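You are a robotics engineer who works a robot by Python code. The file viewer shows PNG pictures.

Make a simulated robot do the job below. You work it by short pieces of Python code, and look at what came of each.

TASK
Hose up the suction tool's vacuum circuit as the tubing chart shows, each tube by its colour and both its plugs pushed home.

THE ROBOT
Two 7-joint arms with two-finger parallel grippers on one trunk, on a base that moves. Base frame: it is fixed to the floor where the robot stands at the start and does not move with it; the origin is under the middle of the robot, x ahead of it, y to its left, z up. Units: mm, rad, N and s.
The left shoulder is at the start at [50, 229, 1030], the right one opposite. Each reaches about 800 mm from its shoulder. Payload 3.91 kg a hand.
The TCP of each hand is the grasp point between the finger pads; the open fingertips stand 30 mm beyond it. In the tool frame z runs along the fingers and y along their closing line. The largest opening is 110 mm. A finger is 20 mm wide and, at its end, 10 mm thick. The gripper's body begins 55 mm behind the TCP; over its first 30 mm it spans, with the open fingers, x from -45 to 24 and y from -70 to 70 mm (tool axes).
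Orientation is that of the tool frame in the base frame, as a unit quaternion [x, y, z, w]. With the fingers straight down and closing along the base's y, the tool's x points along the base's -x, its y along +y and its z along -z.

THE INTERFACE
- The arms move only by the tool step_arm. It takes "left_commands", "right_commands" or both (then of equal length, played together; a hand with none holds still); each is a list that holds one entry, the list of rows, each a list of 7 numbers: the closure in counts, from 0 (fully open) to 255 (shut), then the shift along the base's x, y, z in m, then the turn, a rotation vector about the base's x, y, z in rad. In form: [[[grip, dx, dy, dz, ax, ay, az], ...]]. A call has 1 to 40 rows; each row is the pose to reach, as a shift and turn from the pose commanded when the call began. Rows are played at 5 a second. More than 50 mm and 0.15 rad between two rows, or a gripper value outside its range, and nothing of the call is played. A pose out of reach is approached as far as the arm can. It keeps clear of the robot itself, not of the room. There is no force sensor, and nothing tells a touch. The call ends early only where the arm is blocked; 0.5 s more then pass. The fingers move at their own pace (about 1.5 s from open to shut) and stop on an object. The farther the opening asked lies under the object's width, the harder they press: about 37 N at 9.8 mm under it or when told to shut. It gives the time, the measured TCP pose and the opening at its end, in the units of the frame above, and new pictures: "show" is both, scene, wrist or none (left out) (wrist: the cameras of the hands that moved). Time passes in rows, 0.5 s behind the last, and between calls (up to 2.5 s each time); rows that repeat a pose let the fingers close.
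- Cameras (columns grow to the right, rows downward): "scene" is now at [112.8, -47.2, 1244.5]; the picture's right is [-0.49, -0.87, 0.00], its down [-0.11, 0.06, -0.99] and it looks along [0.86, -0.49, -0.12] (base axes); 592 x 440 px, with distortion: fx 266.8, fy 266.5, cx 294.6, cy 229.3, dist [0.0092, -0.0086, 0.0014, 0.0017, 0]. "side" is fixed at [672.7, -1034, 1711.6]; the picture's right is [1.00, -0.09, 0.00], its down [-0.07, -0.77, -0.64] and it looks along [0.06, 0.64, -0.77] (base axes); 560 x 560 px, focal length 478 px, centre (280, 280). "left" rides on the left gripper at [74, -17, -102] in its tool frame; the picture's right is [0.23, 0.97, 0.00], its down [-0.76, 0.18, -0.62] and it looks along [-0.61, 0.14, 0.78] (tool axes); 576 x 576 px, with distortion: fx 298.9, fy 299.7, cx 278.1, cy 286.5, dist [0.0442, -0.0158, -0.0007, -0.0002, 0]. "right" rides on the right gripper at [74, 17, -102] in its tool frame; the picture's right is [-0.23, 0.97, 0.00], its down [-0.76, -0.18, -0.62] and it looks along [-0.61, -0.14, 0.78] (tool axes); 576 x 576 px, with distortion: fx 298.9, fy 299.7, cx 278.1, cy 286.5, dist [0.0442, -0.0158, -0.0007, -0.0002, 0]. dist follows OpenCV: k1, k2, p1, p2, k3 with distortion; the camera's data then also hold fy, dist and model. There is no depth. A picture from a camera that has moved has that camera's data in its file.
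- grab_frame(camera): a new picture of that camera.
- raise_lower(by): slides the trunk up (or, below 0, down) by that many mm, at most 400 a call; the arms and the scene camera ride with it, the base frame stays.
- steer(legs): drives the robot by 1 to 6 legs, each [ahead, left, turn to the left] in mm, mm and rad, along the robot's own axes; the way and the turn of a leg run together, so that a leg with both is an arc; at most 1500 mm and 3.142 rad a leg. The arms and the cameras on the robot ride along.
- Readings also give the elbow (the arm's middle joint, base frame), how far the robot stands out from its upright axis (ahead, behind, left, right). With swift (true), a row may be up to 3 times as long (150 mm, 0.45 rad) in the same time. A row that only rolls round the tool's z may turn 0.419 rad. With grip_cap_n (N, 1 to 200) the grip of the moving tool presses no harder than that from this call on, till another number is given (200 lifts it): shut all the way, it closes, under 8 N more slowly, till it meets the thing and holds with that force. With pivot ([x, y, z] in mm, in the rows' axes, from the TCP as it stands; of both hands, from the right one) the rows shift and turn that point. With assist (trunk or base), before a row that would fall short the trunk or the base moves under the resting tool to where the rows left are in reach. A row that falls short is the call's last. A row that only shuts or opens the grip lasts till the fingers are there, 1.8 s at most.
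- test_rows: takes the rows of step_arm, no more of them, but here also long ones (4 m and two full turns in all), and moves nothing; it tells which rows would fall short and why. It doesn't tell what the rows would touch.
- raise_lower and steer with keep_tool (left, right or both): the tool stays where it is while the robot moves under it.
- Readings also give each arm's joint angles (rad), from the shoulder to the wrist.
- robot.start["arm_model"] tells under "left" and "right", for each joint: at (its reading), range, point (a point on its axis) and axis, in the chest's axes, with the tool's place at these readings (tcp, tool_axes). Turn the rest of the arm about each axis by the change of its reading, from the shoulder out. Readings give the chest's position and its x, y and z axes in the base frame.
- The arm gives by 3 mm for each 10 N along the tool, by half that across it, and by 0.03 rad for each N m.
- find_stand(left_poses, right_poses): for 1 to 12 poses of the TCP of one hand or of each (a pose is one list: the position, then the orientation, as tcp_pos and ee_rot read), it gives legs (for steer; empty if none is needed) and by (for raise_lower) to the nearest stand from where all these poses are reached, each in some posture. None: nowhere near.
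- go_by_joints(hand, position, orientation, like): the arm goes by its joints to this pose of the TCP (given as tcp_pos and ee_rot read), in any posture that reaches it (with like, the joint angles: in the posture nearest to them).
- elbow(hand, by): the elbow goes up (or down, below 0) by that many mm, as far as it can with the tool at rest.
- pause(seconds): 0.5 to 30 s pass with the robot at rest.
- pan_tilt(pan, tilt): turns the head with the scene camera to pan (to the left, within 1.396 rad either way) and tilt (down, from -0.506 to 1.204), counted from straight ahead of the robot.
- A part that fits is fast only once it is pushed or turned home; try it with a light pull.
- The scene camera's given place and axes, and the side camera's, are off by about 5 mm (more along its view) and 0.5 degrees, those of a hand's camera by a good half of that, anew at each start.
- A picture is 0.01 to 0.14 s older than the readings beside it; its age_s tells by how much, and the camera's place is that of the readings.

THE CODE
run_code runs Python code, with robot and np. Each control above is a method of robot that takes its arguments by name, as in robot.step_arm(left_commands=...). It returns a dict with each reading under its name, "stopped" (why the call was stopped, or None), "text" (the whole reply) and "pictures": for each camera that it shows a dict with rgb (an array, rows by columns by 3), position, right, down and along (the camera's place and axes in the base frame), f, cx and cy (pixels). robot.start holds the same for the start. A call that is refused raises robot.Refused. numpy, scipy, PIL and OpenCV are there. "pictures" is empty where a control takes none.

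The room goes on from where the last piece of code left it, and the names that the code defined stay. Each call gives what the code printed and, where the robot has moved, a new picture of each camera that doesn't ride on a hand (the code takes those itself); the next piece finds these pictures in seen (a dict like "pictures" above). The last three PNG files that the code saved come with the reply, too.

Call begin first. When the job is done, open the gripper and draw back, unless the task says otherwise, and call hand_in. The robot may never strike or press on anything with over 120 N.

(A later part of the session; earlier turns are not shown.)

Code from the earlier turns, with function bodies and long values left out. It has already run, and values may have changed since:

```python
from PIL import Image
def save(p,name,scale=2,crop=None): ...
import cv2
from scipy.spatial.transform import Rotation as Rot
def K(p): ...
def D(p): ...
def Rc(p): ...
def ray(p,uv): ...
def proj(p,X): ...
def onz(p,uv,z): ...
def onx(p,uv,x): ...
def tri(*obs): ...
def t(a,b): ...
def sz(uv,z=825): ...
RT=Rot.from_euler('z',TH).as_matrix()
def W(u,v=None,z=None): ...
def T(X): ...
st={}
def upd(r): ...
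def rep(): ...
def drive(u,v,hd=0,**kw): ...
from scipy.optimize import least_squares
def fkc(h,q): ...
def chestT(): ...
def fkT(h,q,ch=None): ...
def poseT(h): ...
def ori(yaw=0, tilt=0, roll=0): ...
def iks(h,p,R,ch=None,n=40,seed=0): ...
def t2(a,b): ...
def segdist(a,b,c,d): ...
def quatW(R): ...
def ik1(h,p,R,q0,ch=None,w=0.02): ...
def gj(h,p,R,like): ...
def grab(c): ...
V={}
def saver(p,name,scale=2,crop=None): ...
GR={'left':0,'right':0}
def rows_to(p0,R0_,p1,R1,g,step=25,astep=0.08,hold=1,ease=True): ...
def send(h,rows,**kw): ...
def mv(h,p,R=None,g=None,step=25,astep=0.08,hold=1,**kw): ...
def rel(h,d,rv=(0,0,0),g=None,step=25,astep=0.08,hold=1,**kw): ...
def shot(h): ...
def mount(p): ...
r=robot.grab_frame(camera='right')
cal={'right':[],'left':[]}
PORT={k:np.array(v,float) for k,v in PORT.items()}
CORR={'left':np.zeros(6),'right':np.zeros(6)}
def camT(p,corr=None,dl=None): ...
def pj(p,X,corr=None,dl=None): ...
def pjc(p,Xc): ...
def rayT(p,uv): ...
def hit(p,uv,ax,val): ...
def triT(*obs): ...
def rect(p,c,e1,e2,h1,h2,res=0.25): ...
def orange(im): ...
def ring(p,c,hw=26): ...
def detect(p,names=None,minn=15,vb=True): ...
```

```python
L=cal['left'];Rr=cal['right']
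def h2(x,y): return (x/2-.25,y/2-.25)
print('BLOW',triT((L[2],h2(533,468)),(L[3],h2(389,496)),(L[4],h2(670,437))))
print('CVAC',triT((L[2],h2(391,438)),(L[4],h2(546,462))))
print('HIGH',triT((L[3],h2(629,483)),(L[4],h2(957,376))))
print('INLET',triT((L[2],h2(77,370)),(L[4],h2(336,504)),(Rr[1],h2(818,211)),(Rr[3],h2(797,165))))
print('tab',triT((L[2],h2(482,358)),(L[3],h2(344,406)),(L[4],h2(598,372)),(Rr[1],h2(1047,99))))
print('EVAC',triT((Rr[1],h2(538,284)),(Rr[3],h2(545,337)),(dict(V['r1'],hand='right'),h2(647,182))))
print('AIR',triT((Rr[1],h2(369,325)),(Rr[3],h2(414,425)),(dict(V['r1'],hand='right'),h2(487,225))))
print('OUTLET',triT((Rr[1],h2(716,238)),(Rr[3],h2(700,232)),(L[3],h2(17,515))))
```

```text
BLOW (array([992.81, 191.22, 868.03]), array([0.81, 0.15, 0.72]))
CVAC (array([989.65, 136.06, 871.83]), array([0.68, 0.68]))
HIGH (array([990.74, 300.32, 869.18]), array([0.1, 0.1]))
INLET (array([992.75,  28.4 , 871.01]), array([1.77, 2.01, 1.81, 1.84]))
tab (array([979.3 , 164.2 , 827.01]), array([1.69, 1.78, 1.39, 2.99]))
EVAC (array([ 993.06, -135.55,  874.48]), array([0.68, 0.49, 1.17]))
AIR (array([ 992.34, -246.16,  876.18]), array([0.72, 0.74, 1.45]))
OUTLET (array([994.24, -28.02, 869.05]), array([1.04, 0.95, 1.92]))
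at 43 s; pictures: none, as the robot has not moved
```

```python
for k in PORT: PORT[k]=PORT[k]+np.array([-11,-7,-3.5])
V['r1']['hand']='right';V['l1']['hand']='left';V['l0']['hand']='left'
views=cal['left']+cal['right']+[V['r1'],V['l1'],V['l0']]
def bundle(views,sp=0.6,sa=0.0012,spx=0.25,vb=True):
    names=[k for k in PORT if sum(k in p['obs'] for p in views)>0]; vs=[p for p in views if p['obs']]
    def unpack(x):
        c={'left':x[:6],'right':x[6:12]}; pts=x[12:12+3*len(names)].reshape(-1,3); dl=x[12+3*len(names):].reshape(-1,6); return c,pts,dl
    def f(x):
        c,pts,dl=unpack(x); r=[]
        for p,d in zip(vs,dl):
            idx=[names.index(k) for k in p['obs']]
            r.append(((pj(p,pts[idx],c[p['hand']],d)-np.array(list(p['obs'].values())))/spx).ravel())
            r.append(d/np.array([sp]*3+[sa]*3))
        for h in c: r.append(c[h]/np.array([2.,2,2,.005,.005,.005]))
        r.append(((pts-np.array([PORT[k] for k in names]))/20).ravel())
        r.append((pts[:,2]-pts[:,2].mean())/0.3)
        return np.concatenate(r)
    x0=np.r_[CORR['left'],CORR['right'],np.ravel([PORT[k] for k in names]),np.zeros(6*len(vs))]
    o=least_squares(f,x0,x_scale='jac',loss='soft_l1',f_scale=2); c,pts,dl=unpack(o.x)
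    sd_=np.sqrt(np.diag(np.linalg.inv(o.jac.T@o.jac)))
    for h in c: CORR[h]=c[h].copy()
    for k,X in zip(names,pts): PORT[k]=X.copy()
    for p,d in zip(vs,dl): p['dl']=d.copy()
    if vb:
        print('cost',o.cost,len(o.fun)-len(o.x))
        for h,i in(('left',0),('right',6)): print(h,c[h][:3],c[h][3:]*1000,'sd',sd_[i:i+3],sd_[i+3:i+6]*1000)
        for i,k in enumerate(names): print(k,PORT[k],sd_[12+3*i:15+3*i])
        print('pose rms',dl[:,:3].std(0),dl[:,3:].std(0)*1000)
for it in range(2):
    for p in views: detect(p,vb=False)
    print([len(p['obs']) for p in views]); bundle(views)
```

```text
[6, 3, 4, 2, 4, 3, 6, 6, 5, 5, 8, 6, 6, 6]
cost 17.229632434045538 149
left [ 1.57  3.21 -0.73] [ 0.54 -1.9   1.39] sd [1.04 1.48 1.12] [1.94 2.05 1.79]
right [-0.11 -1.8   5.2 ] [1.62 1.04 0.57] sd [1.16 1.42 1.66] [3.11 2.32 2.15]
LOW [993.61 357.21 871.37] [1.   0.99 1.57]
HIGH [993.6  301.27 871.35] [0.92 0.92 1.54]
BLOW [993.69 192.21 871.37] [0.82 0.86 1.55]
CVAC [993.76 136.21 871.33] [0.8  0.82 1.55]
INLET [993.74  27.38 871.43] [0.82 0.82 1.56]
OUTLET [993.85 -28.68 871.26] [0.86 0.83 1.58]
EVAC [ 993.8  -135.82  871.34] [1.   0.93 1.56]
EXH [ 993.83 -190.99  871.28] [1.09 1.02 1.57]
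AIR [ 993.88 -246.19  871.43] [1.18 1.13 1.57]
pose rms [0.22 0.21 0.42] [0.29 0.38 0.43]
[6, 3, 4, 3, 4, 3, 6, 6, 5, 5, 8, 6, 6, 6]
cost 17.26870109070153 151
left [ 1.57  3.19 -0.7 ] [ 0.47 -1.85  1.32] sd [1.04 1.46 1.1 ] [1.87 2.01 1.73]
right [-0.1  -1.79  5.24] [1.64 1.05 0.59] sd [1.14 1.41 1.65] [3.1  2.32 2.15]
LOW [993.62 357.22 871.36] [1.   0.98 1.55]
HIGH [993.62 301.28 871.34] [0.92 0.91 1.53]
BLOW [993.71 192.23 871.36] [0.82 0.84 1.54]
CVAC [993.79 136.22 871.31] [0.8  0.81 1.53]
INLET [993.77  27.4  871.42] [0.82 0.8  1.55]
OUTLET [993.88 -28.67 871.23] [0.86 0.81 1.56]
EVAC [ 993.83 -135.8   871.32] [0.99 0.91 1.55]
EXH [ 993.86 -190.97  871.27] [1.08 1.   1.55]
AIR [ 993.92 -246.17  871.41] [1.17 1.11 1.55]
pose rms [0.22 0.21 0.42] [0.29 0.38 0.43]
at 43 s; pictures: none, as the robot has not moved
```

```python
mv('left',[870,220,990],ori(-0.6,.3))
mv('left',[872,175,945],ori(-1.62,.3),hold=3)
fing={'left':[],'right':[]}
for g in(0,100,180,215):
    rel('left',[0,0,0],g=g,hold=4); a=shot('left'); a['gap']=st['left_finger_gap']; fing['left'].append(a); print(g,a['gap'])
rep()
save(fing['left'][0],'a.png',3,(80,60,480,400));save(fing['left'][1],'b.png',3,(80,60,480,400));save(fing['left'][3],'c.png',3,(80,60,480,400))
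```

```text
0 109.8
100 66.8
180 32.4
215 17.6
left T [871.97 176.71 945.7 ] gap 17.6 q [1.583, 0.586, -2.066, 1.581, 1.806, -0.85, -0.761] elb [ 710.71  443.25 1268.7 ]
right T [ 882.09 -199.   1248.1 ] gap 110.1 q [2.382, 0.846, -2.142, 1.752, 1.904, -1.384, 0.77] elb [ 606.43 -391.96 1423.3 ]
base [391.88  54.99] 0.005 chest [ 393.96   55.91 1272.9 ] out [536.0, 295.0, 459.0, 523.0] trunk [-493.0, 10.0] t 55.2
at 55 s; pictures: scene, side, a.png, b.png, c.png
```

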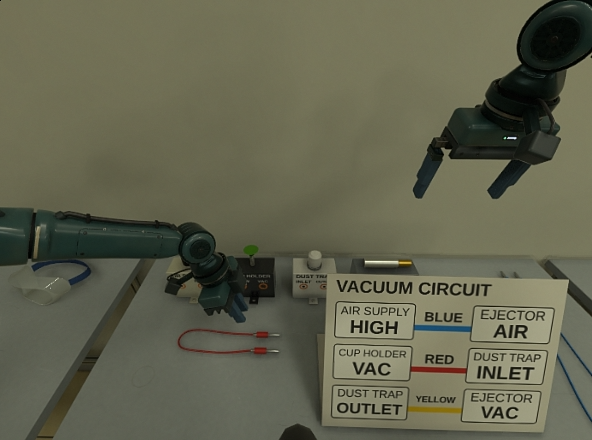

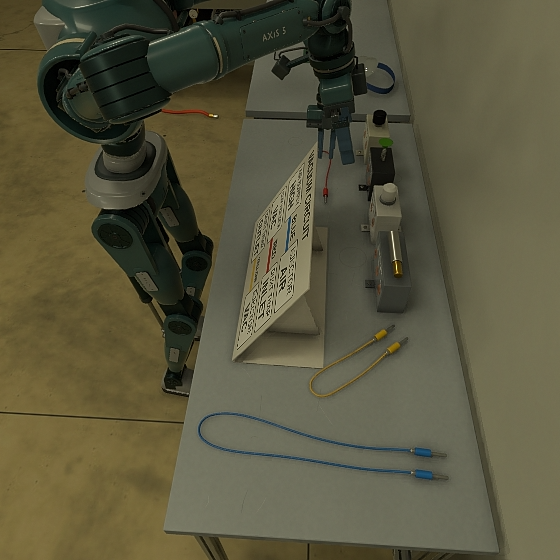

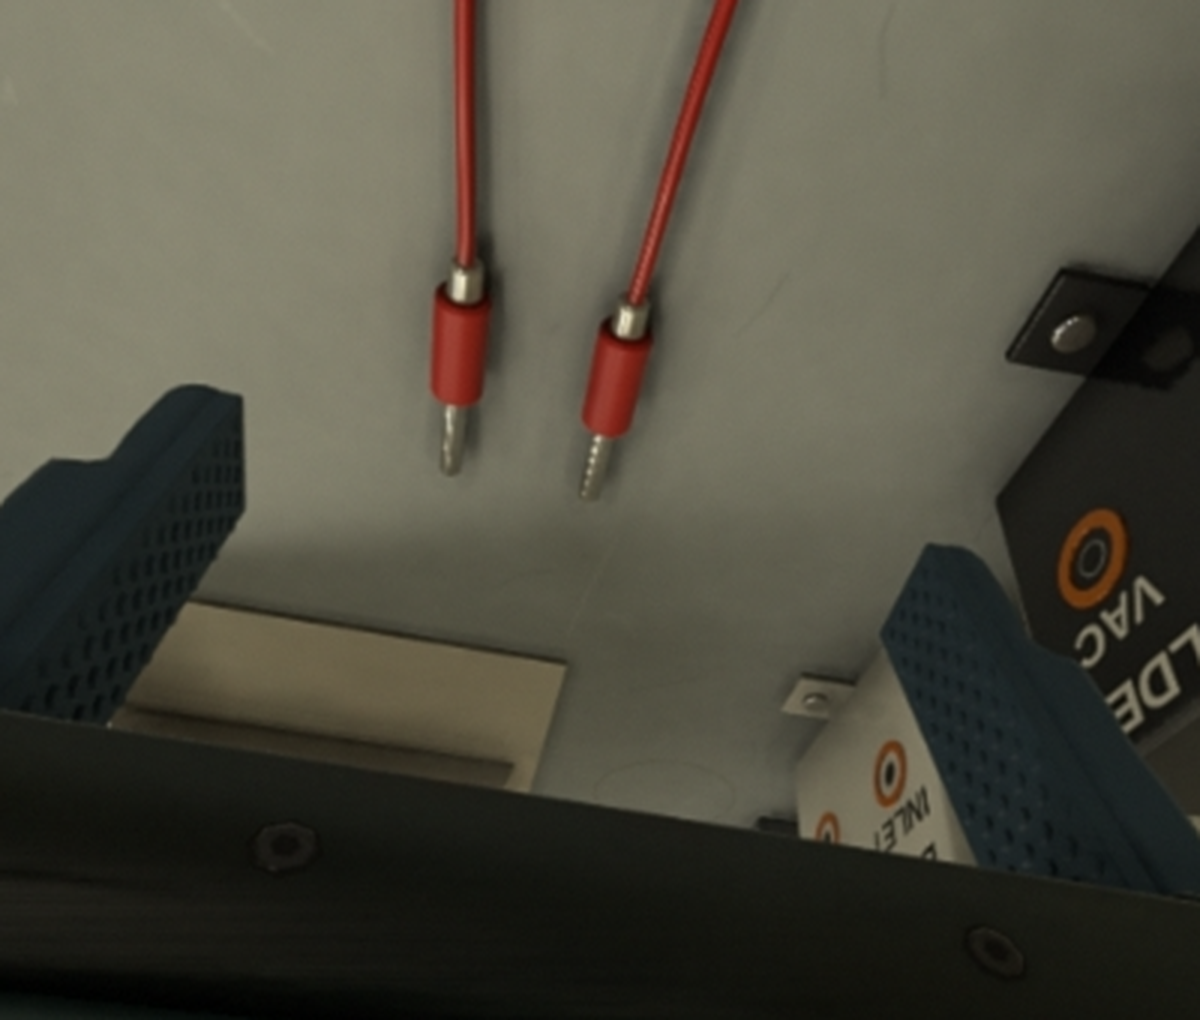

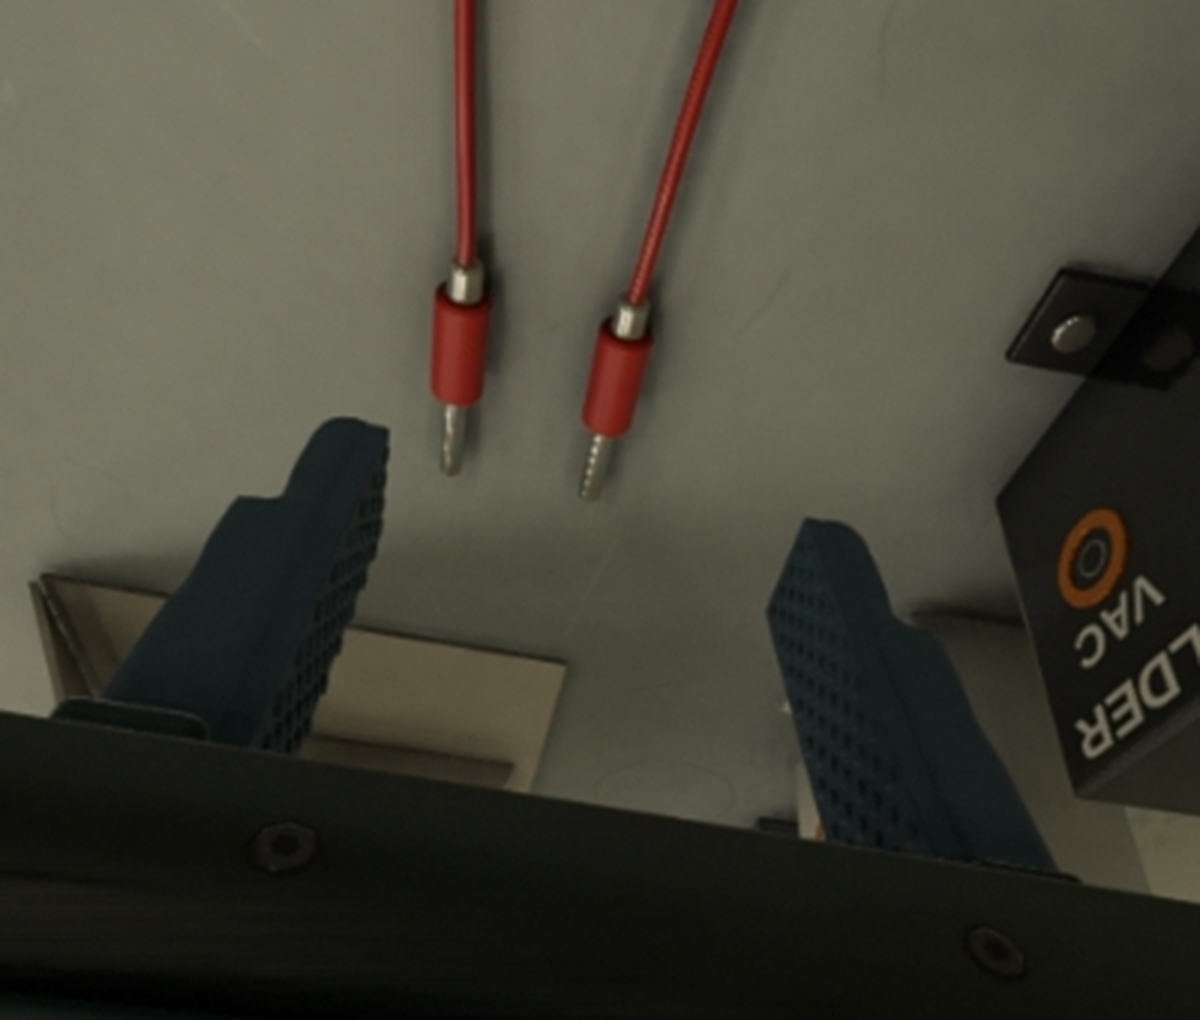

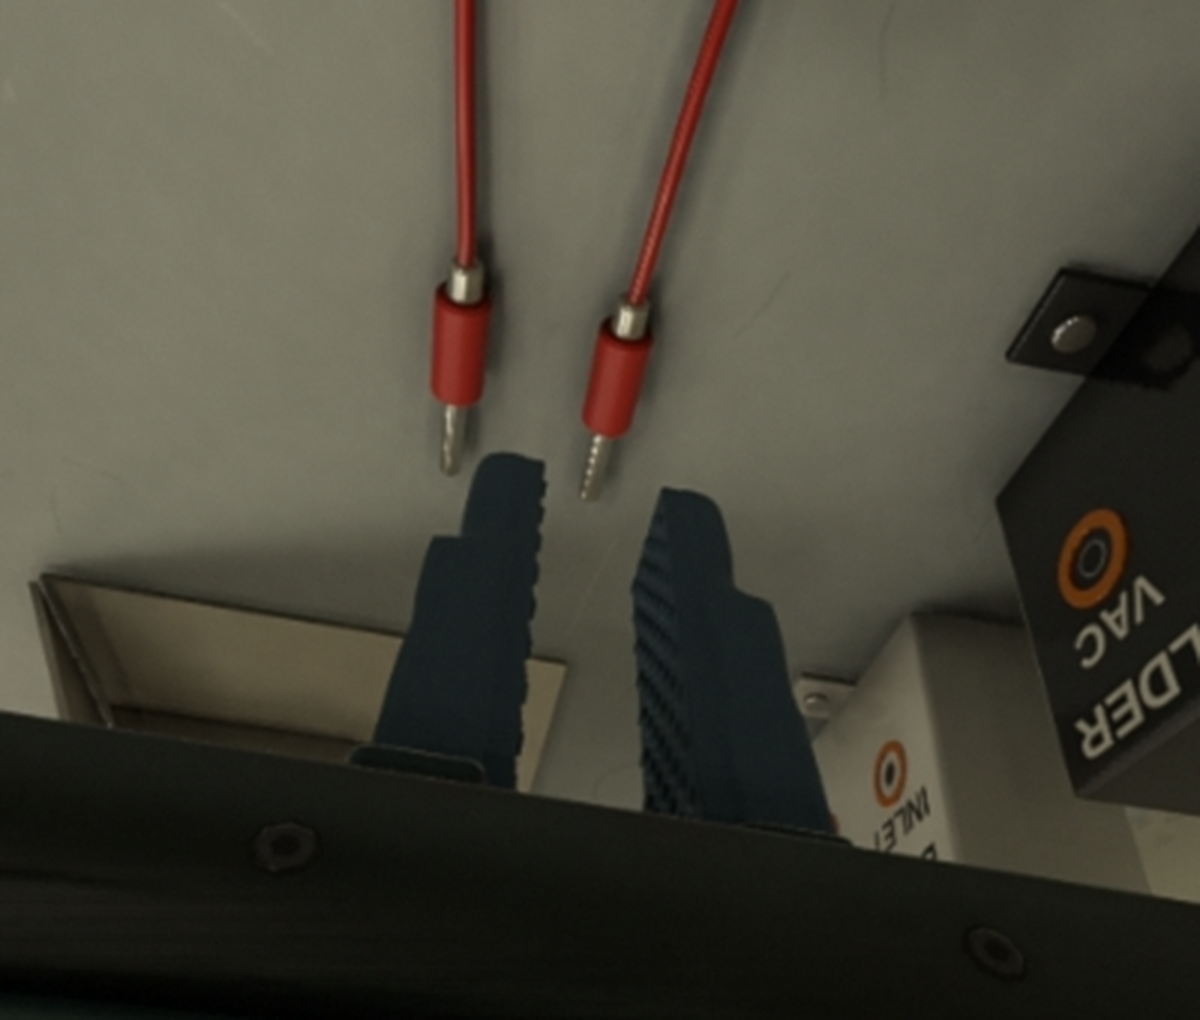

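```python
MNT={}
for h in('left','right'):
    ms=[mount(p) for p in cal[h]+fing[h][:1]]
    MNT[h]=(np.mean([m[0] for m in ms],0),Rot.from_matrix([m[1] for m in ms]).mean().as_matrix()); print(h,MNT[h][0])
def mountc(h,c=None):
    c=CORR[h] if c is None else c
    o,R=MNT[h]; return o+R.T@c[:3], Rot.from_rotvec(c[3:]).as_matrix().T@R
CAM={'left':fing['left'][0],'right':cal['right'][0]}
def pjt(h,X,c=None):
    o,R=mountc(h,c); return pjc(CAM[h],(np.atleast_2d(np.array(X,float))-o)@R.T)
def rayt(h,uv):
    o,R=mountc(h); n=cv2.undistortPoints(np.array([[uv]],float),K(CAM[h]),D(CAM[h]))[0,0]
    d=R.T@np.array([n[0],n[1],1.]); return o,d/np.linalg.norm(d)
def cp(x,y,sc_=3,o=(80,60)): return np.array([o[0]+(x+.5)/sc_-.5,o[1]+(y+.5)/sc_-.5])
FO={'left':[(1,-54.9,cp(242,395)),(-1,-54.9,cp(245,510)),(1,54.9,cp(928,543)),(-1,54.9,cp(881,633)),(1,-33.4,cp(388,428)),(1,33.4,cp(806,518)),(-1,33.4,cp(767,611)),(1,-8.8,cp(545,461)),(1,8.8,cp(664,487)),(-1,8.8,cp(632,586))]}
def ff(x,h='left'): return np.concatenate([pjt(h,[x[0]+sx*x[3],y+x[1],x[2]])[0]-uv for sx,y,uv in FO[h]])
o=least_squares(ff,[0,0,30,10]); print(o.x,o.fun)
A=fing['left'][0]; detect(A)
print('tab screw',triT((L[2],h2(482,358)),(L[3],h2(344,406)),(L[4],h2(598,372)),(A,cp(1073,333))))
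print('chart base corner',triT((L[4],h2(157,251)),(A,cp(567,663)),(V['l0'],h2(149,182))))
print('far tip',triT((L[4],h2(336,171)),(A,cp(588,497)),(V['l0'],h2(275,212))))
print('near tip',triT((L[4],h2(269,27)),(A,cp(450,472)),(V['l0'],h2(268,151))))
print('far ferrule end',triT((L[4],h2(500,120)),(A,cp(636,303)),(L[2],h2(482,26)),(L[3],h2(134,192))))
```

```text
left [  73.62  -17.2  -102.21]
right [  73.29   17.17 -103.34]
[ 1.95  0.32 25.53  9.4 ] [-0.08  0.   -0.31 -0.64  0.55  0.1   0.09  0.46  0.64 -0.06  0.01 -0.18 -0.29  0.31  1.65  0.59 -1.59 -0.24 -0.78 -0.3 ]
   BLOW [993.71 193.43 873.52] 16 9.51 0.05
   CVAC [993.79 138.33 873.36] 16 9.53 0.09
   INLET [993.77  31.12 873.15] 16 9.6 0.25
tab screw (array([983.44, 163.59, 825.66]), array([0.5 , 0.65, 0.61, 1.38]))
chart base corner (array([885.83,  -7.74, 819.13]), array([0.68, 1.35, 0.81]))
far tip (array([878.89,  86.96, 826.23]), array([1.38, 1.39, 0.75]))
near tip (array([837.75,  87.96, 826.33]), array([1.09, 1.52, 1.25]))
far ferrule end (array([879.38, 151.99, 827.54]), array([0.32, 1.86, 0.9 , 1.03]))
at 55 s; pictures: none, as the robot has not moved
```

```python
for g in(0,100,215):
    rel('right',[0,0,0],g=g,hold=4); a=shot('right'); a['gap']=st['right_finger_gap']; fing['right'].append(a); print(g,a['gap'])
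for i,n in enumerate('abc'): save(fing['right'][i],n+'.png',3,(80,60,480,400))
```

```text
0 110.1
100 67.3
215 16.8
at 60 s; pictures: scene, side, a.png, b.png, c.png
```

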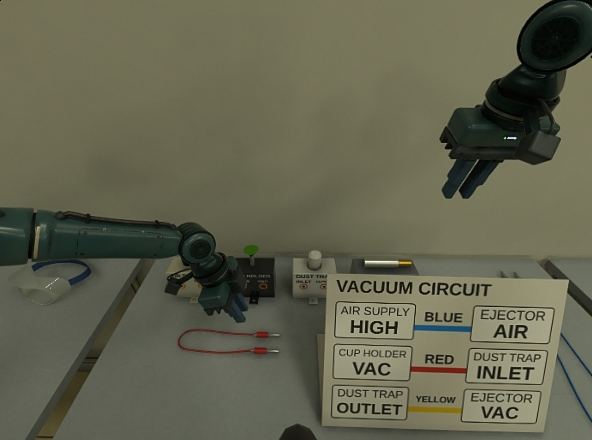

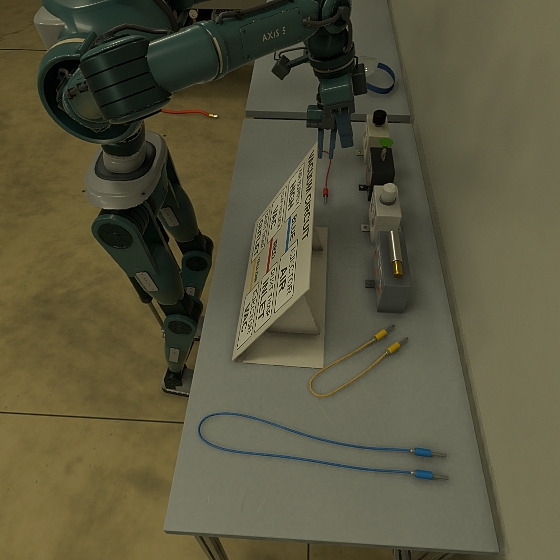

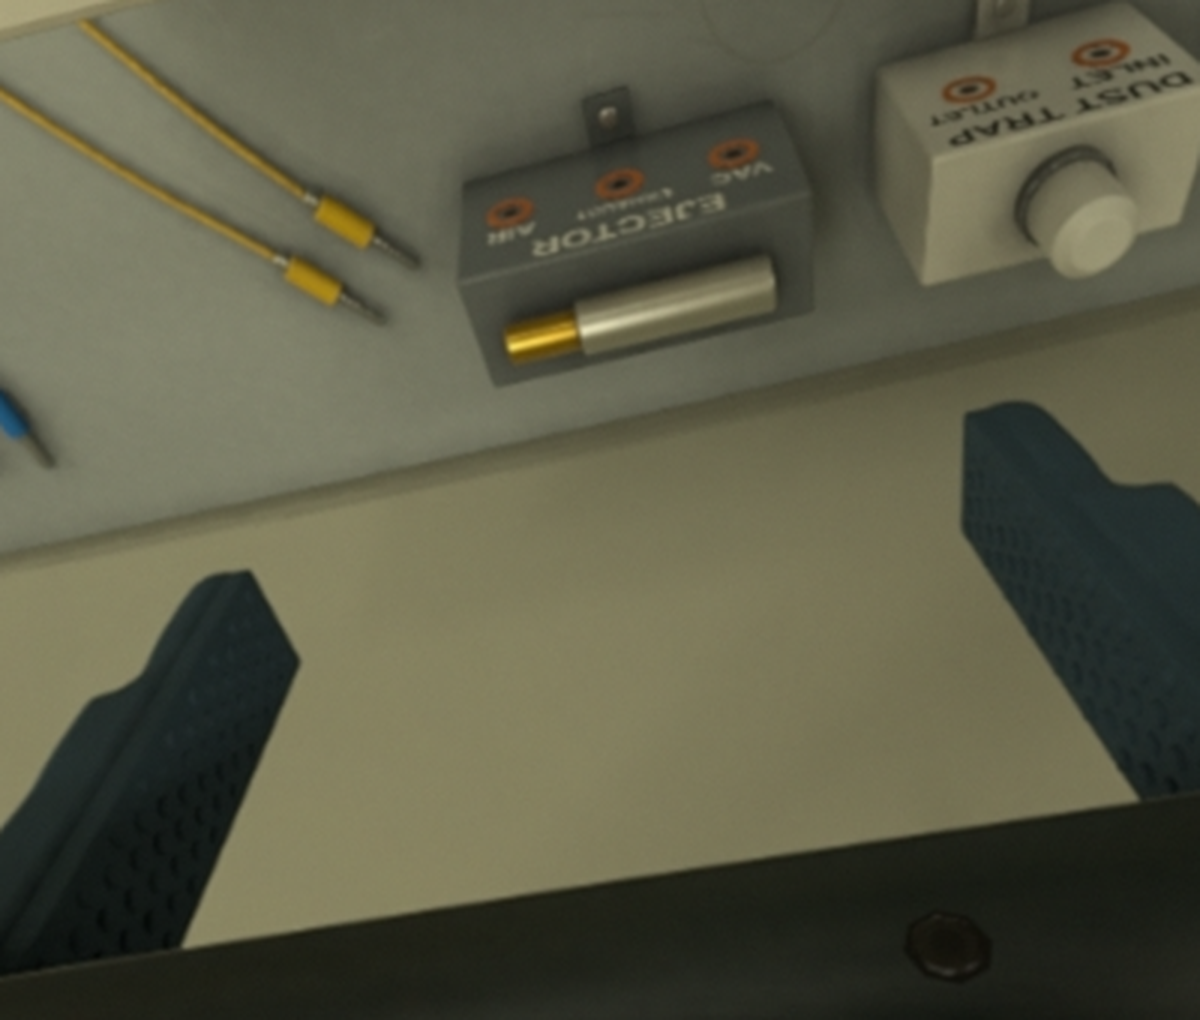

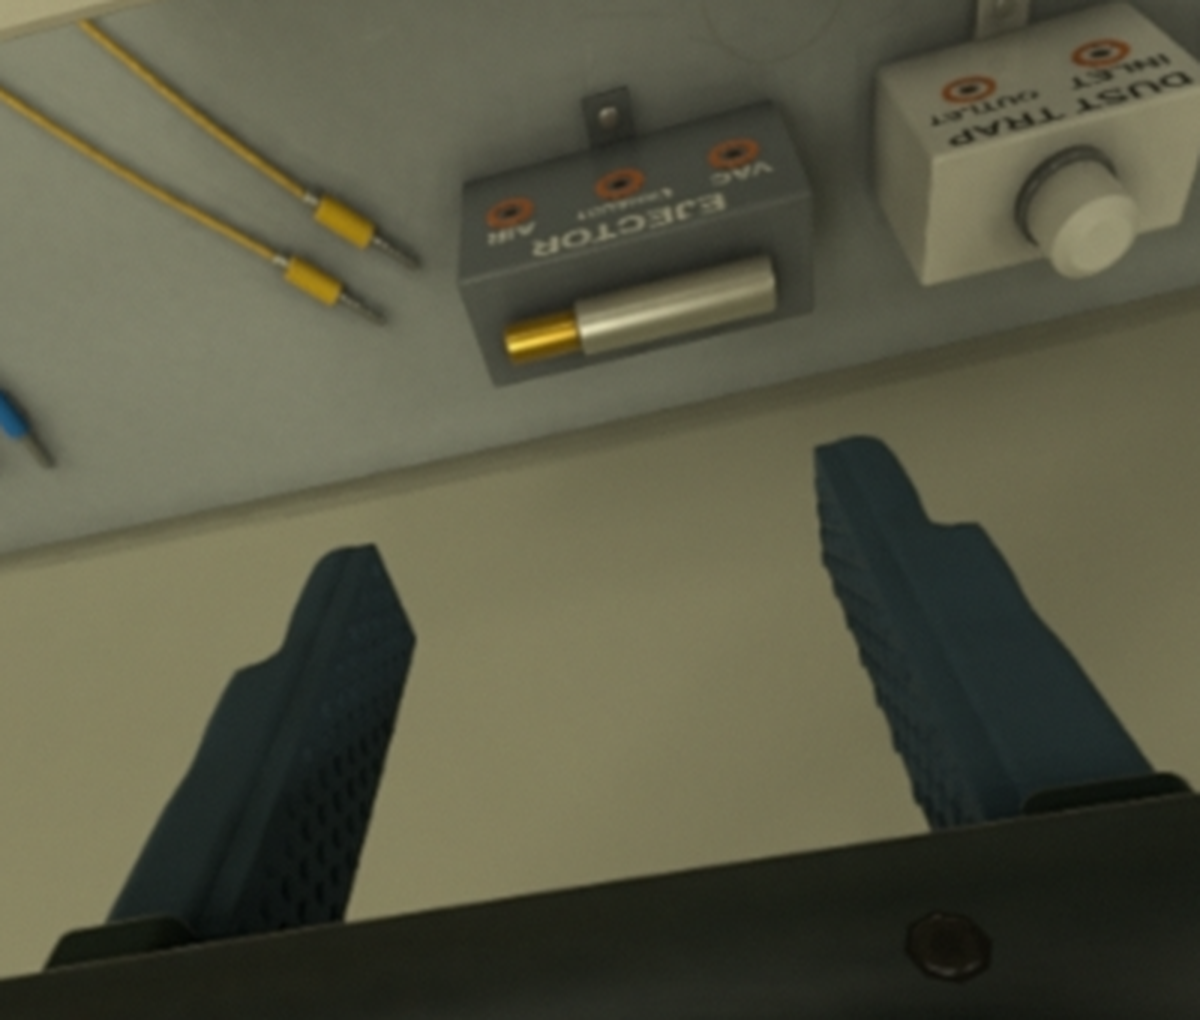

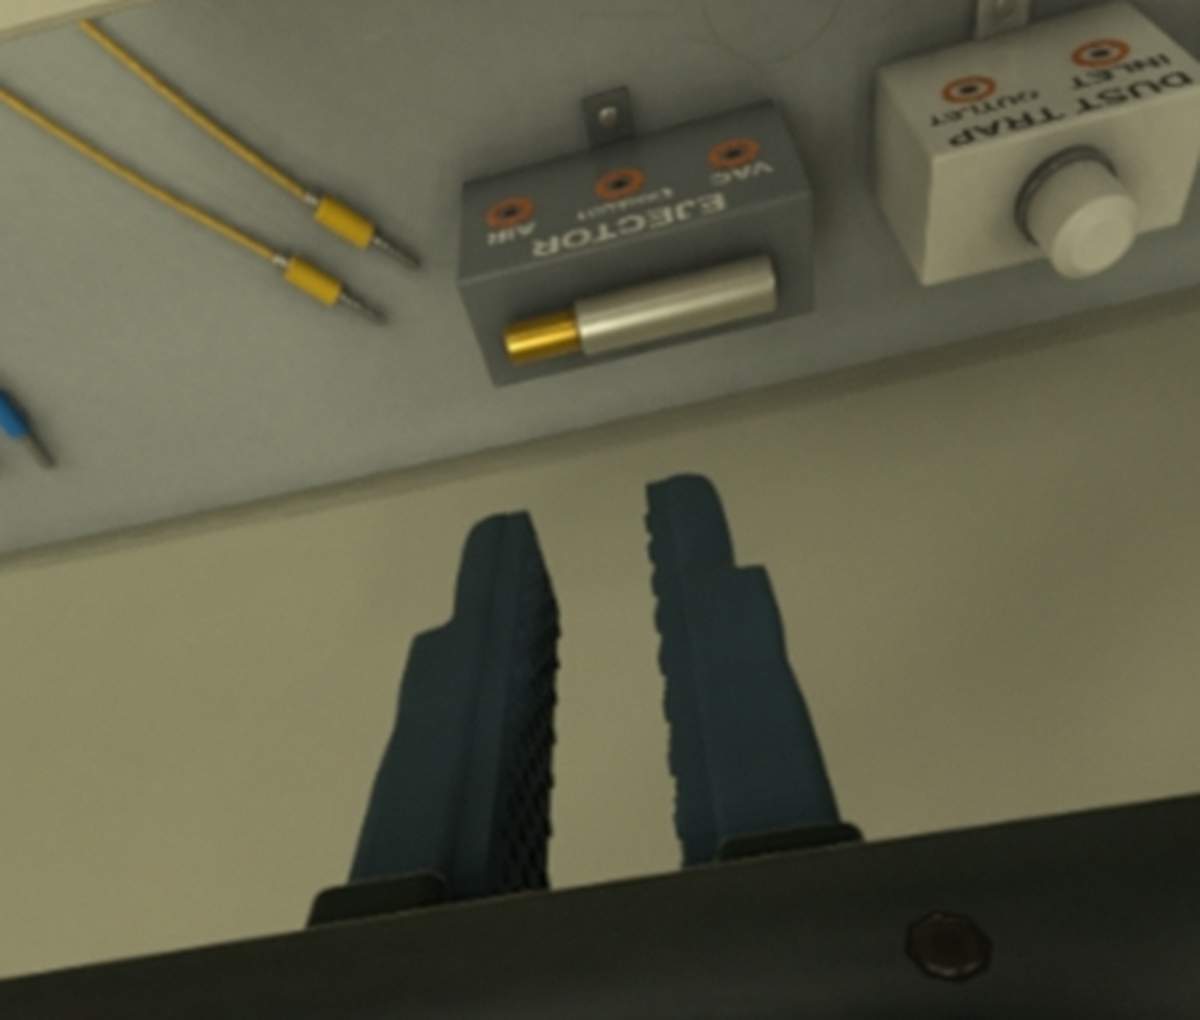

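```python
FO['right']=[(1,-55,cp(249,570)),(-1,-55,cp(300,660)),(1,55,cp(965,413)),(-1,55,cp(962,528)),(1,-33.6,cp(374,544)),(-1,-33.6,cp(416,637)),(1,33.6,cp(815,447)),(1,-8.4,cp(527,511)),(-1,-8.4,cp(558,610)),(1,8.4,cp(646,484))]
o=least_squares(lambda x:ff(x,'right'),[0,0,30,10]); print(o.x,o.fun)
FP=np.array([30.,9.6,0.3])
def bundle(views,sp=0.6,sa=0.0012,spx=0.25,vb=True,sz=1.0):
    global FP
    names=[k for k in PORT if sum(k in p['obs'] for p in views)>0]; vs=[p for p in views if p['obs']]
    def unpack(x):
        c={'left':x[:6],'right':x[6:12]}; pts=x[15:15+3*len(names)].reshape(-1,3); dl=x[15+3*len(names):].reshape(-1,6); return c,pts,dl
    def f(x):
        c,pts,dl=unpack(x); r=[]; fp=x[12:15]
        for p,d in zip(vs,dl):
            idx=[names.index(k) for k in p['obs']]
            r.append(((pj(p,pts[idx],c[p['hand']],d)-np.array(list(p['obs'].values())))/spx).ravel())
            r.append(d/np.array([sp]*3+[sa]*3))
        for h in c: 
            r.append(c[h]/np.array([2.5,2.5,2.5,.005,.005,.005]))
            X=np.array([[sx*fp[1],y+np.sign(y)*fp[2],fp[0]] for sx,y,uv in FO[h]])
            r.append(((pjt(h,X,c[h])-np.array([a[2] for a in FO[h]]))/0.6).ravel())
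        r.append((fp-np.array([30,10,0]))/np.array([sz,1,1]))
        r.append(((pts-np.array([PORT[k] for k in names]))/20).ravel())
        r.append((pts[:,2]-pts[:,2].mean())/0.3)
        return np.concatenate(r)
    x0=np.r_[CORR['left'],CORR['right'],FP,np.ravel([PORT[k] for k in names]),np.zeros(6*len(vs))]
    o=least_squares(f,x0,x_scale='jac',loss='soft_l1',f_scale=2); c,pts,dl=unpack(o.x); FP=o.x[12:15]
    sd_=np.sqrt(np.diag(np.linalg.inv(o.jac.T@o.jac)))
    for h in c: CORR[h]=c[h].copy()
    for k,X in zip(names,pts): PORT[k]=X.copy()
    for p,d in zip(vs,dl): p['dl']=d.copy()
    if vb:
        print('cost',o.cost,len(o.fun)-len(o.x),'FP',FP,sd_[12:15])
        for h,i in(('left',0),('right',6)): print(h,c[h][:3],c[h][3:]*1000,'sd',sd_[i:i+3],sd_[i+3:i+6]*1000)
        for i,k in enumerate(names): print(k,PORT[k],sd_[15+3*i:18+3*i])
        print('pose rms',dl[:,:3].std(0),dl[:,3:].std(0)*1000)
detect(fing['right'][0],vb=False)
views+= [A,fing['right'][0]]
bundle(views)
print('tab screw',triT((L[2],h2(482,358)),(L[3],h2(344,406)),(L[4],h2(598,372)),(A,cp(1073,333))))
print('chart base corner',triT((L[4],h2(157,251)),(A,cp(567,663)),(V['l0'],h2(149,182))))
print('far tip',triT((L[4],h2(336,171)),(A,cp(588,497)),(V['l0'],h2(275,212))))
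print('near tip',triT((L[4],h2(269,27)),(A,cp(450,472)),(V['l0'],h2(268,151))))
print('far ferrule end',triT((L[4],h2(500,120)),(A,cp(636,303)),(L[2],h2(482,26)),(L[3],h2(134,192))))
print('cup box bottom corner',triT((L[2],h2(351,349)),(L[4],h2(500,415)),(A,cp(998,498))))
print('cup box bottom corner2',triT((L[2],h2(604,406)),(L[4],h2(723,365)),(L[3],h2(470,410))))
```

```text
[ 1.64  1.1  24.5   9.24] [-0.66 -0.31 -0.73  0.05  0.49  0.46  0.37  0.27  0.32 -0.56  0.28 -0.01 -1.07  0.5   1.55 -0.62  1.42 -0.51 -1.85  0.59]
cost 24.7434815127559 209 FP [29.33  9.53  0.99] [0.85 0.08 0.13]
left [1.03 2.68 0.22] [-0.55 -2.78  2.42] sd [0.25 0.55 0.66] [1.45 1.49 1.09]
right [-1.16 -2.97  7.01] [1.11 2.38 3.06] sd [0.25 0.58 0.72] [1.84 1.56 1.12]
LOW [994.69 356.53 870.64] [0.56 0.47 0.84]
HIGH [994.58 300.58 870.61] [0.51 0.38 0.82]
BLOW [994.48 191.5  870.67] [0.44 0.29 0.8 ]
CVAC [994.5  135.54 870.57] [0.44 0.3  0.79]
INLET [994.29  26.76 870.65] [0.45 0.33 0.8 ]
OUTLET [994.28 -29.24 870.54] [0.49 0.33 0.82]
EVAC [ 994.04 -136.1   870.57] [0.59 0.35 0.84]
EXH [ 993.98 -191.09  870.51] [0.64 0.4  0.84]
AIR [ 993.92 -246.09  870.63] [0.7  0.46 0.84]
pose rms [0.28 0.23 0.38] [0.39 0.38 0.57]
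tab screw (array([983.36, 163.02, 825.46]), array([0.36, 0.26, 0.3 , 0.23]))
chart base corner (array([885.2 ,  -6.81, 820.17]), array([0.12, 0.47, 0.55]))
far tip (array([878.42,  87.41, 827.31]), array([0.76, 0.45, 0.58]))
near tip (array([837.57,  88.42, 827.27]), array([0.61, 0.63, 1.06]))
far ferrule end (array([879.47, 151.72, 827.52]), array([0.25, 0.66, 0.52, 0.67]))
cup box bottom corner (array([997.1 , 107.7 , 821.45]), array([0.47, 0.62, 0.19]))
cup box bottom corner2 (array([998.43, 220.57, 819.94]), array([0.44, 0.2 , 0.5 ]))
at 60 s; pictures: none, as the robot has not moved
```

```python
from PIL import ImageDraw
def top(p,c,yaw,h1=45,h2=35,res=0.1,name=None,grid=5):
    # picture: right = along yaw, up = to its left
    e1=np.array([np.cos(yaw),np.sin(yaw),0]); e2=np.array([np.sin(yaw),-np.cos(yaw),0])
    im,a,b=rect(p,c,e1,e2,h1,h2,res); return deco(im,a,b,name,grid)
def deco(im,a,b,name=None,grid=5):
    I=Image.fromarray(im); d=ImageDraw.Draw(I); res=a[1]-a[0]
    for x in np.arange(np.ceil(a[0]/grid)*grid,a[-1],grid):
        X=(x-a[0])/res; d.line([X,0,X,8],fill=(255,255,0)); d.text((X-6,10),'%d'%x,fill=(255,255,0))
        for y in np.arange(np.ceil(b[0]/grid)*grid,b[-1],grid):
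            Y=(y-b[0])/res; d.ellipse([X-1,Y-1,X+1,Y+1],fill=(0,255,255) if (x and y) else (255,0,255))
    for y in np.arange(np.ceil(b[0]/grid)*grid,b[-1],grid):
        Y=(y-b[0])/res; d.text((2,Y-5),'%d'%y,fill=(255,255,0))
    if name: I.save(name)
    return I
def stack(ims,name,vert=True):
    w=max(i.width for i in ims) if vert else sum(i.width for i in ims); h=sum(i.height for i in ims) if vert else max(i.height for i in ims)
    I=Image.new('RGB',(w,h)); o=0
    for i in ims:
        I.paste(i,(0,o) if vert else (o,0)); o+=i.height if vert else i.width
    I.save(name)
stack([top(p,[879,120,827.5],-np.pi/2-0.016,50,18,0.08) for p in (A,L[4],L[5])],'a.png')
```

```text
at 60 s; pictures: a.png
```

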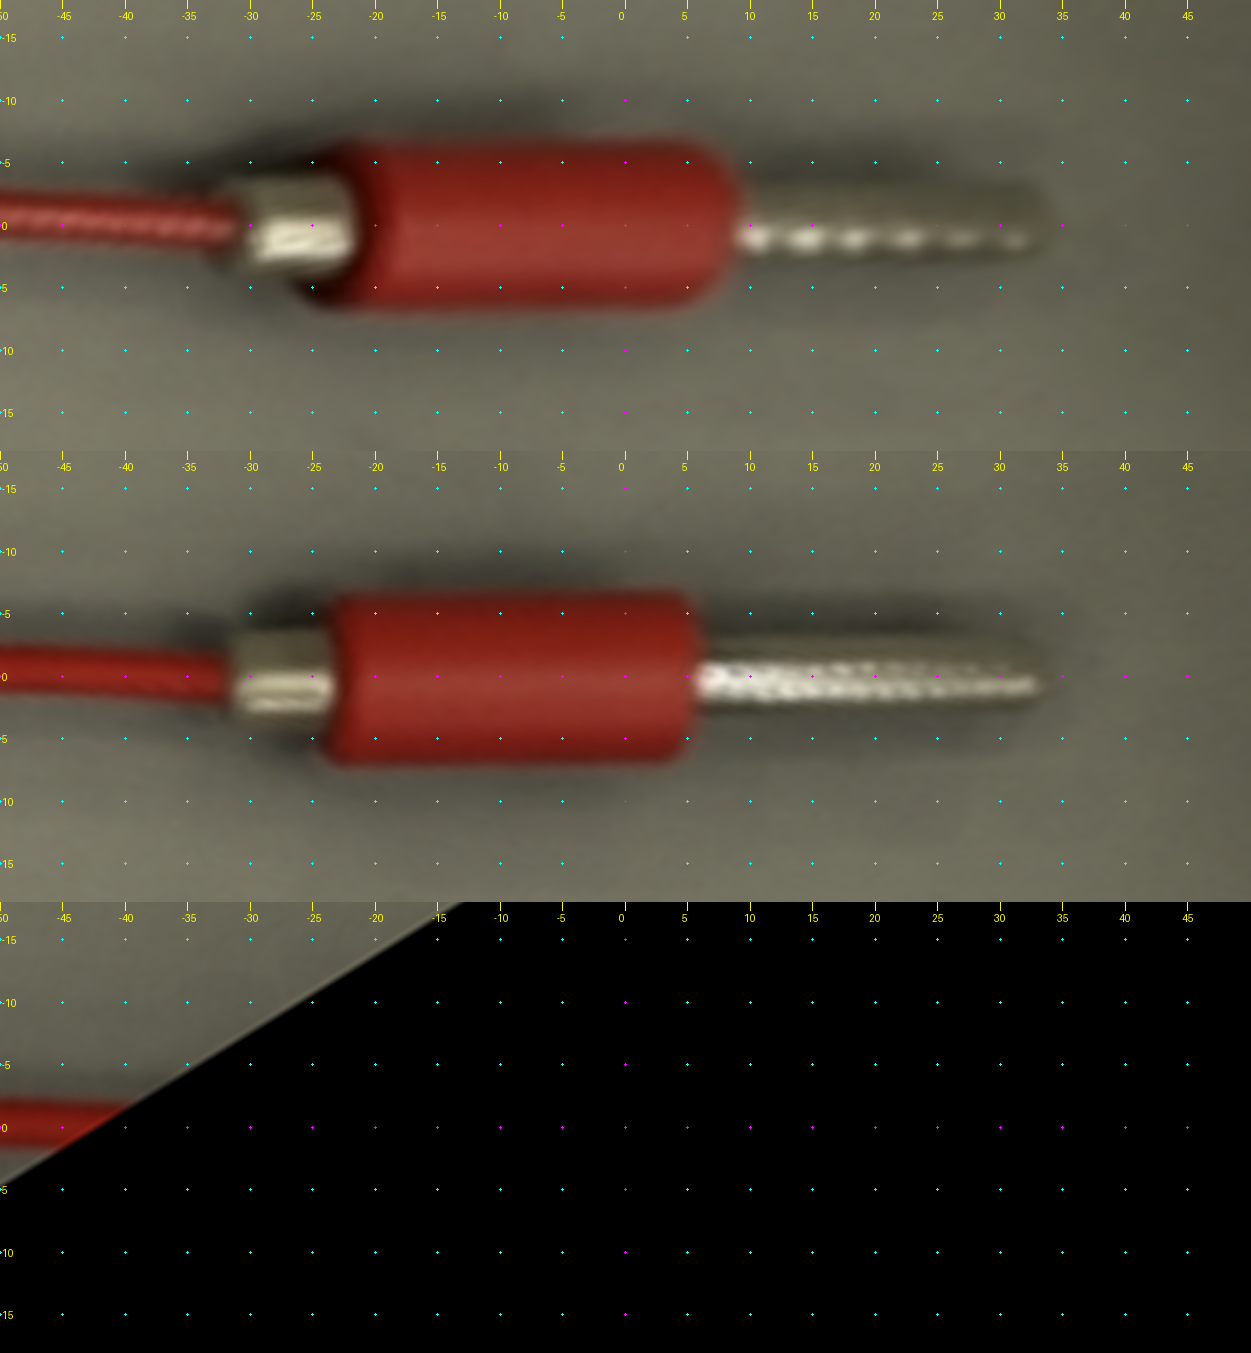

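```python
ZP=827.4
def grasp_pose(c,yaw,tilt,back=4.,low=821.8):
    # c: centre of the plug's body; pad centre 'back' mm behind it
    R=ori(yaw,tilt); ax=np.array([np.cos(yaw),np.sin(yaw),0])
    ztcp=low+30*np.cos(tilt)+9.5*abs(np.sin(tilt)); d=(ztcp-ZP)/np.cos(tilt)
    g=np.array([c[0],c[1],ZP])-back*ax
    return g-d*R[:,2],R,d
def err(h,p,R):
    a,b=poseT(h); return a-p,Rot.from_matrix(b@R.T).as_rotvec()*1000
pg,Rg,d=grasp_pose([879.1,129.3],-1.579,0.25); print(pg,d)
mv('left',pg+[0,0,25],Rg,g=185,step=15,hold=3); print(err('left',pg+[0,0,25],Rg))
a=shot('left'); rep()
def toolpose(p):
    o,R=camT(p); mo,mR=mountc(p['hand']); Rt=R.T@mR; return o-Rt@mo,Rt
print(toolpose(a)[0]-pg)
top(a,[879.1,129.3,ZP],-1.579,50,25,0.08,'a.png'); save(a,'b.png',2)
```

```text
[879.19 139.89 853.22] 26.646072117287325
(array([-0.3 , -2.08, -0.12]), array([ 2.47,  3.23, -1.03]))
left T [878.89 137.81 878.1 ] gap 30.6 q [1.438, 0.396, -2.08, 1.386, 1.728, -0.796, -0.67] elb [ 734.73  387.88 1224.4 ]
right T [ 882.09 -199.   1248.1 ] gap 16.8 q [2.382, 0.846, -2.142, 1.752, 1.904, -1.384, 0.77] elb [ 606.43 -391.96 1423.3 ]
base [391.88  54.99] 0.005 chest [ 393.98   55.81 1272.9 ] out [542.0, 295.0, 406.0, 523.0] trunk [-493.0, 10.0] t 61.8
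[-0.52 -3.24 25.22]
at 62 s; pictures: scene, side, a.png, b.png
```

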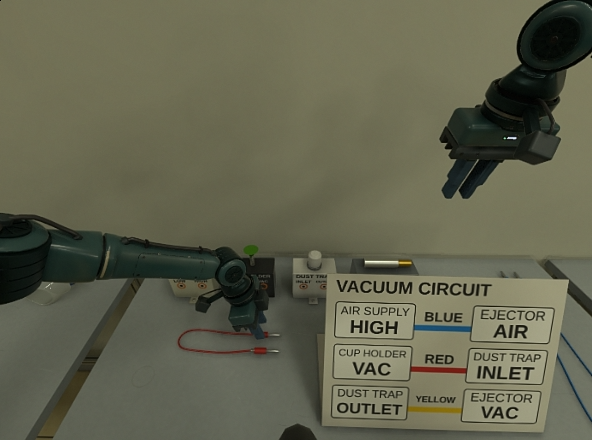

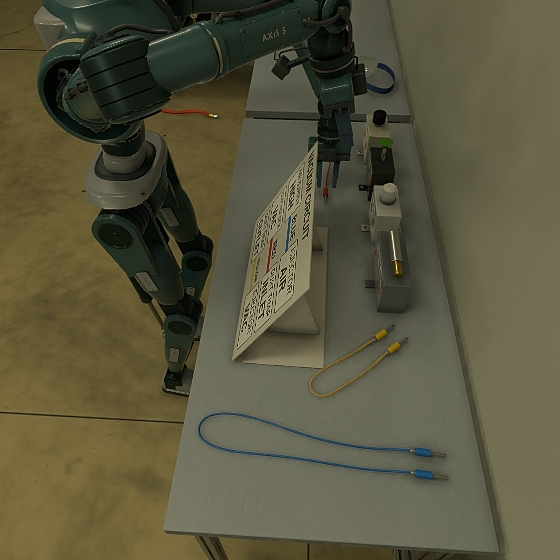

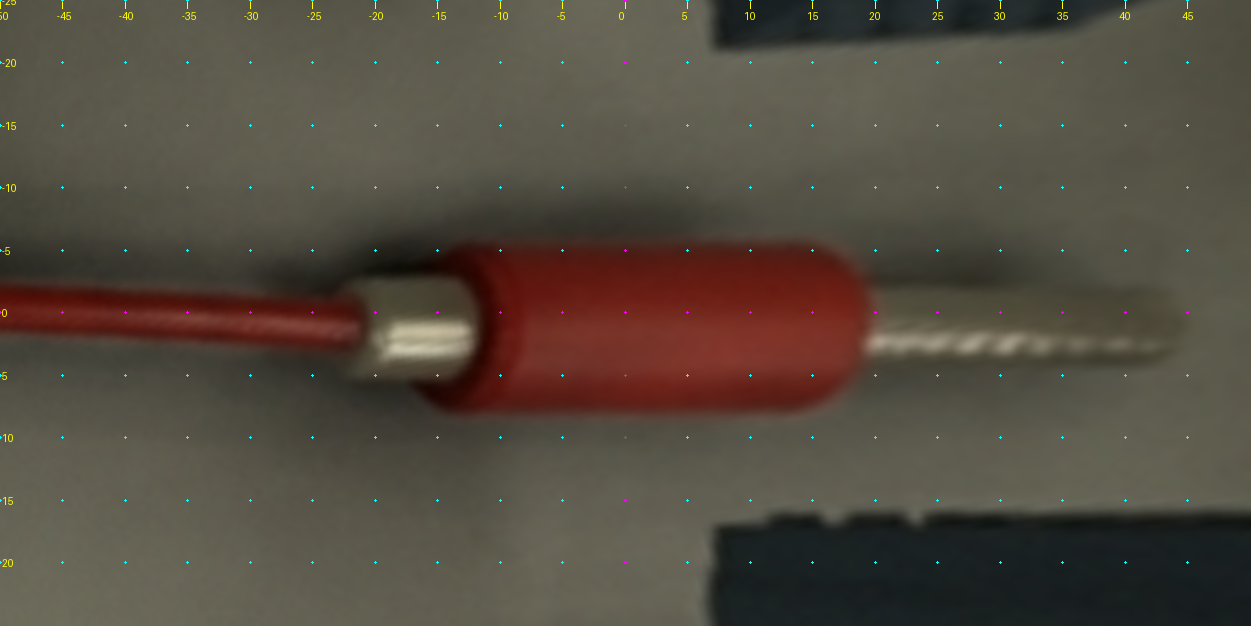

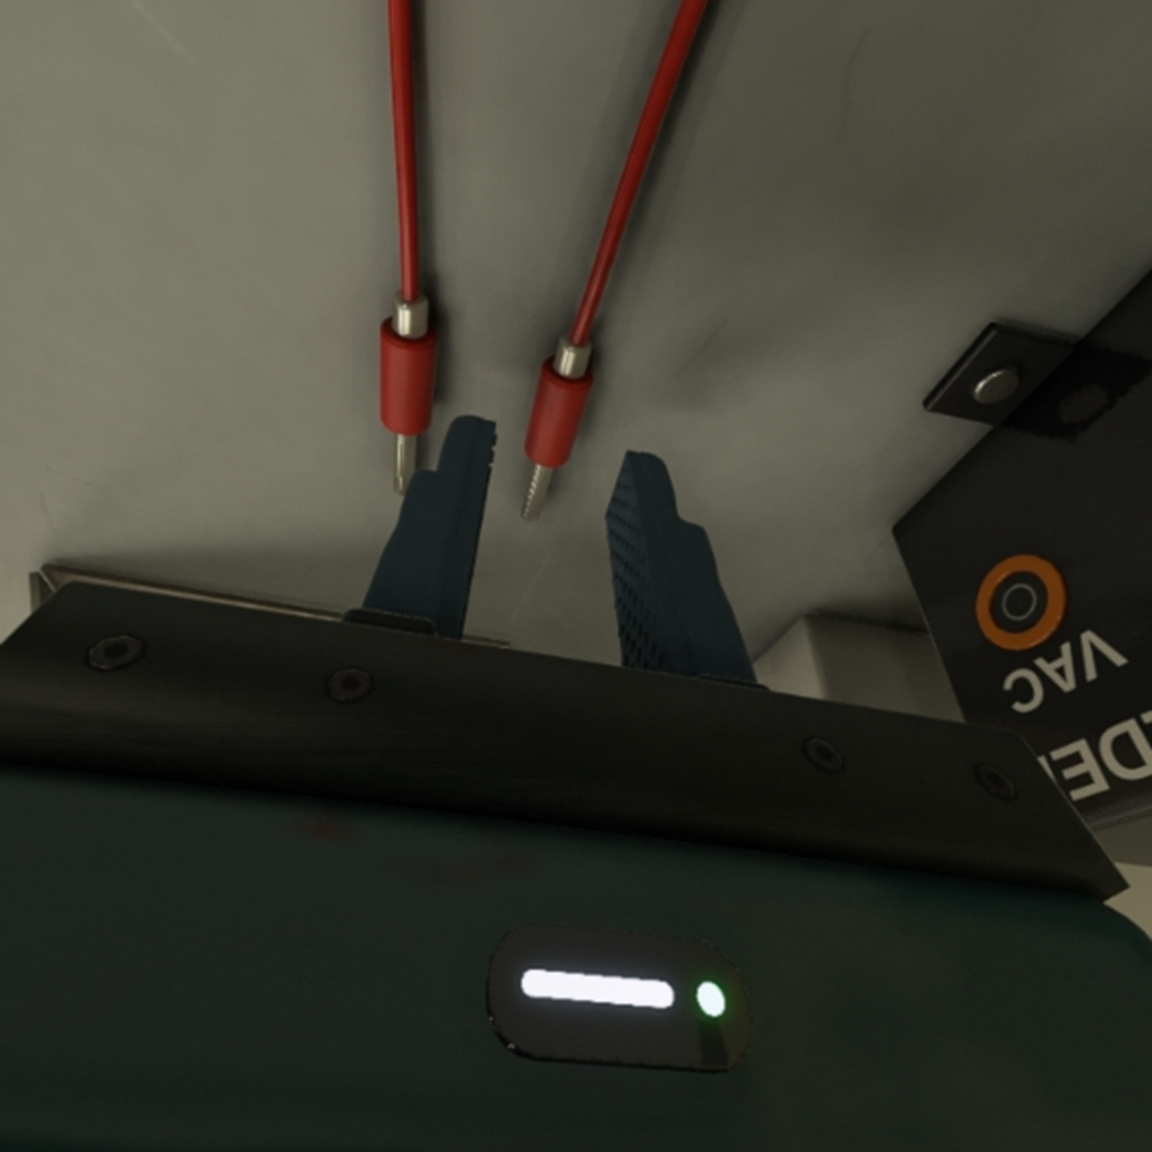

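```python
rel('left',[-0.7,2.3,-24.6],step=8,hold=3); print(err('left',pg,Rg))
a=shot('left'); print(toolpose(a)[0]-pg); pre=a
def ttop(p,d,tilt,name=None,h1=45,h2=16,res=0.08,off=20):
    # view of the plane of the held plug, in tool coordinates: origin pad centre, right = plug axis
    h=p['hand']; ax=np.array([-np.cos(tilt),0,np.sin(tilt)]); e2=np.array([0,-1.,0])
    a=np.arange(-h1+off,h1+off+1e-6,res); b=np.arange(-h2,h2+1e-6,res); A_,B_=np.meshgrid(a,b)
    X=np.array([0,0,d])+A_.reshape(-1,1)*ax+B_.reshape(-1,1)*e2
    uv=pjt(h,X).reshape(len(b),len(a),2).astype(np.float32)
    im=cv2.remap(np.asarray(p['rgb']).astype(np.uint8),uv[...,0],uv[...,1],cv2.INTER_CUBIC)
    im=(255*np.clip(im/170.,0,1)**0.8).astype(np.uint8)
    return deco(im,a,b,name)
ttop(a,d,0.25,'a.png'); save(a,'b.png',2)
```

```text
(array([-1.28, -0.92, -1.52]), array([ 2.47,  3.23, -1.03]))
[-2.18  0.18  0.19]
at 63 s; pictures: scene, side, a.png, b.png
```

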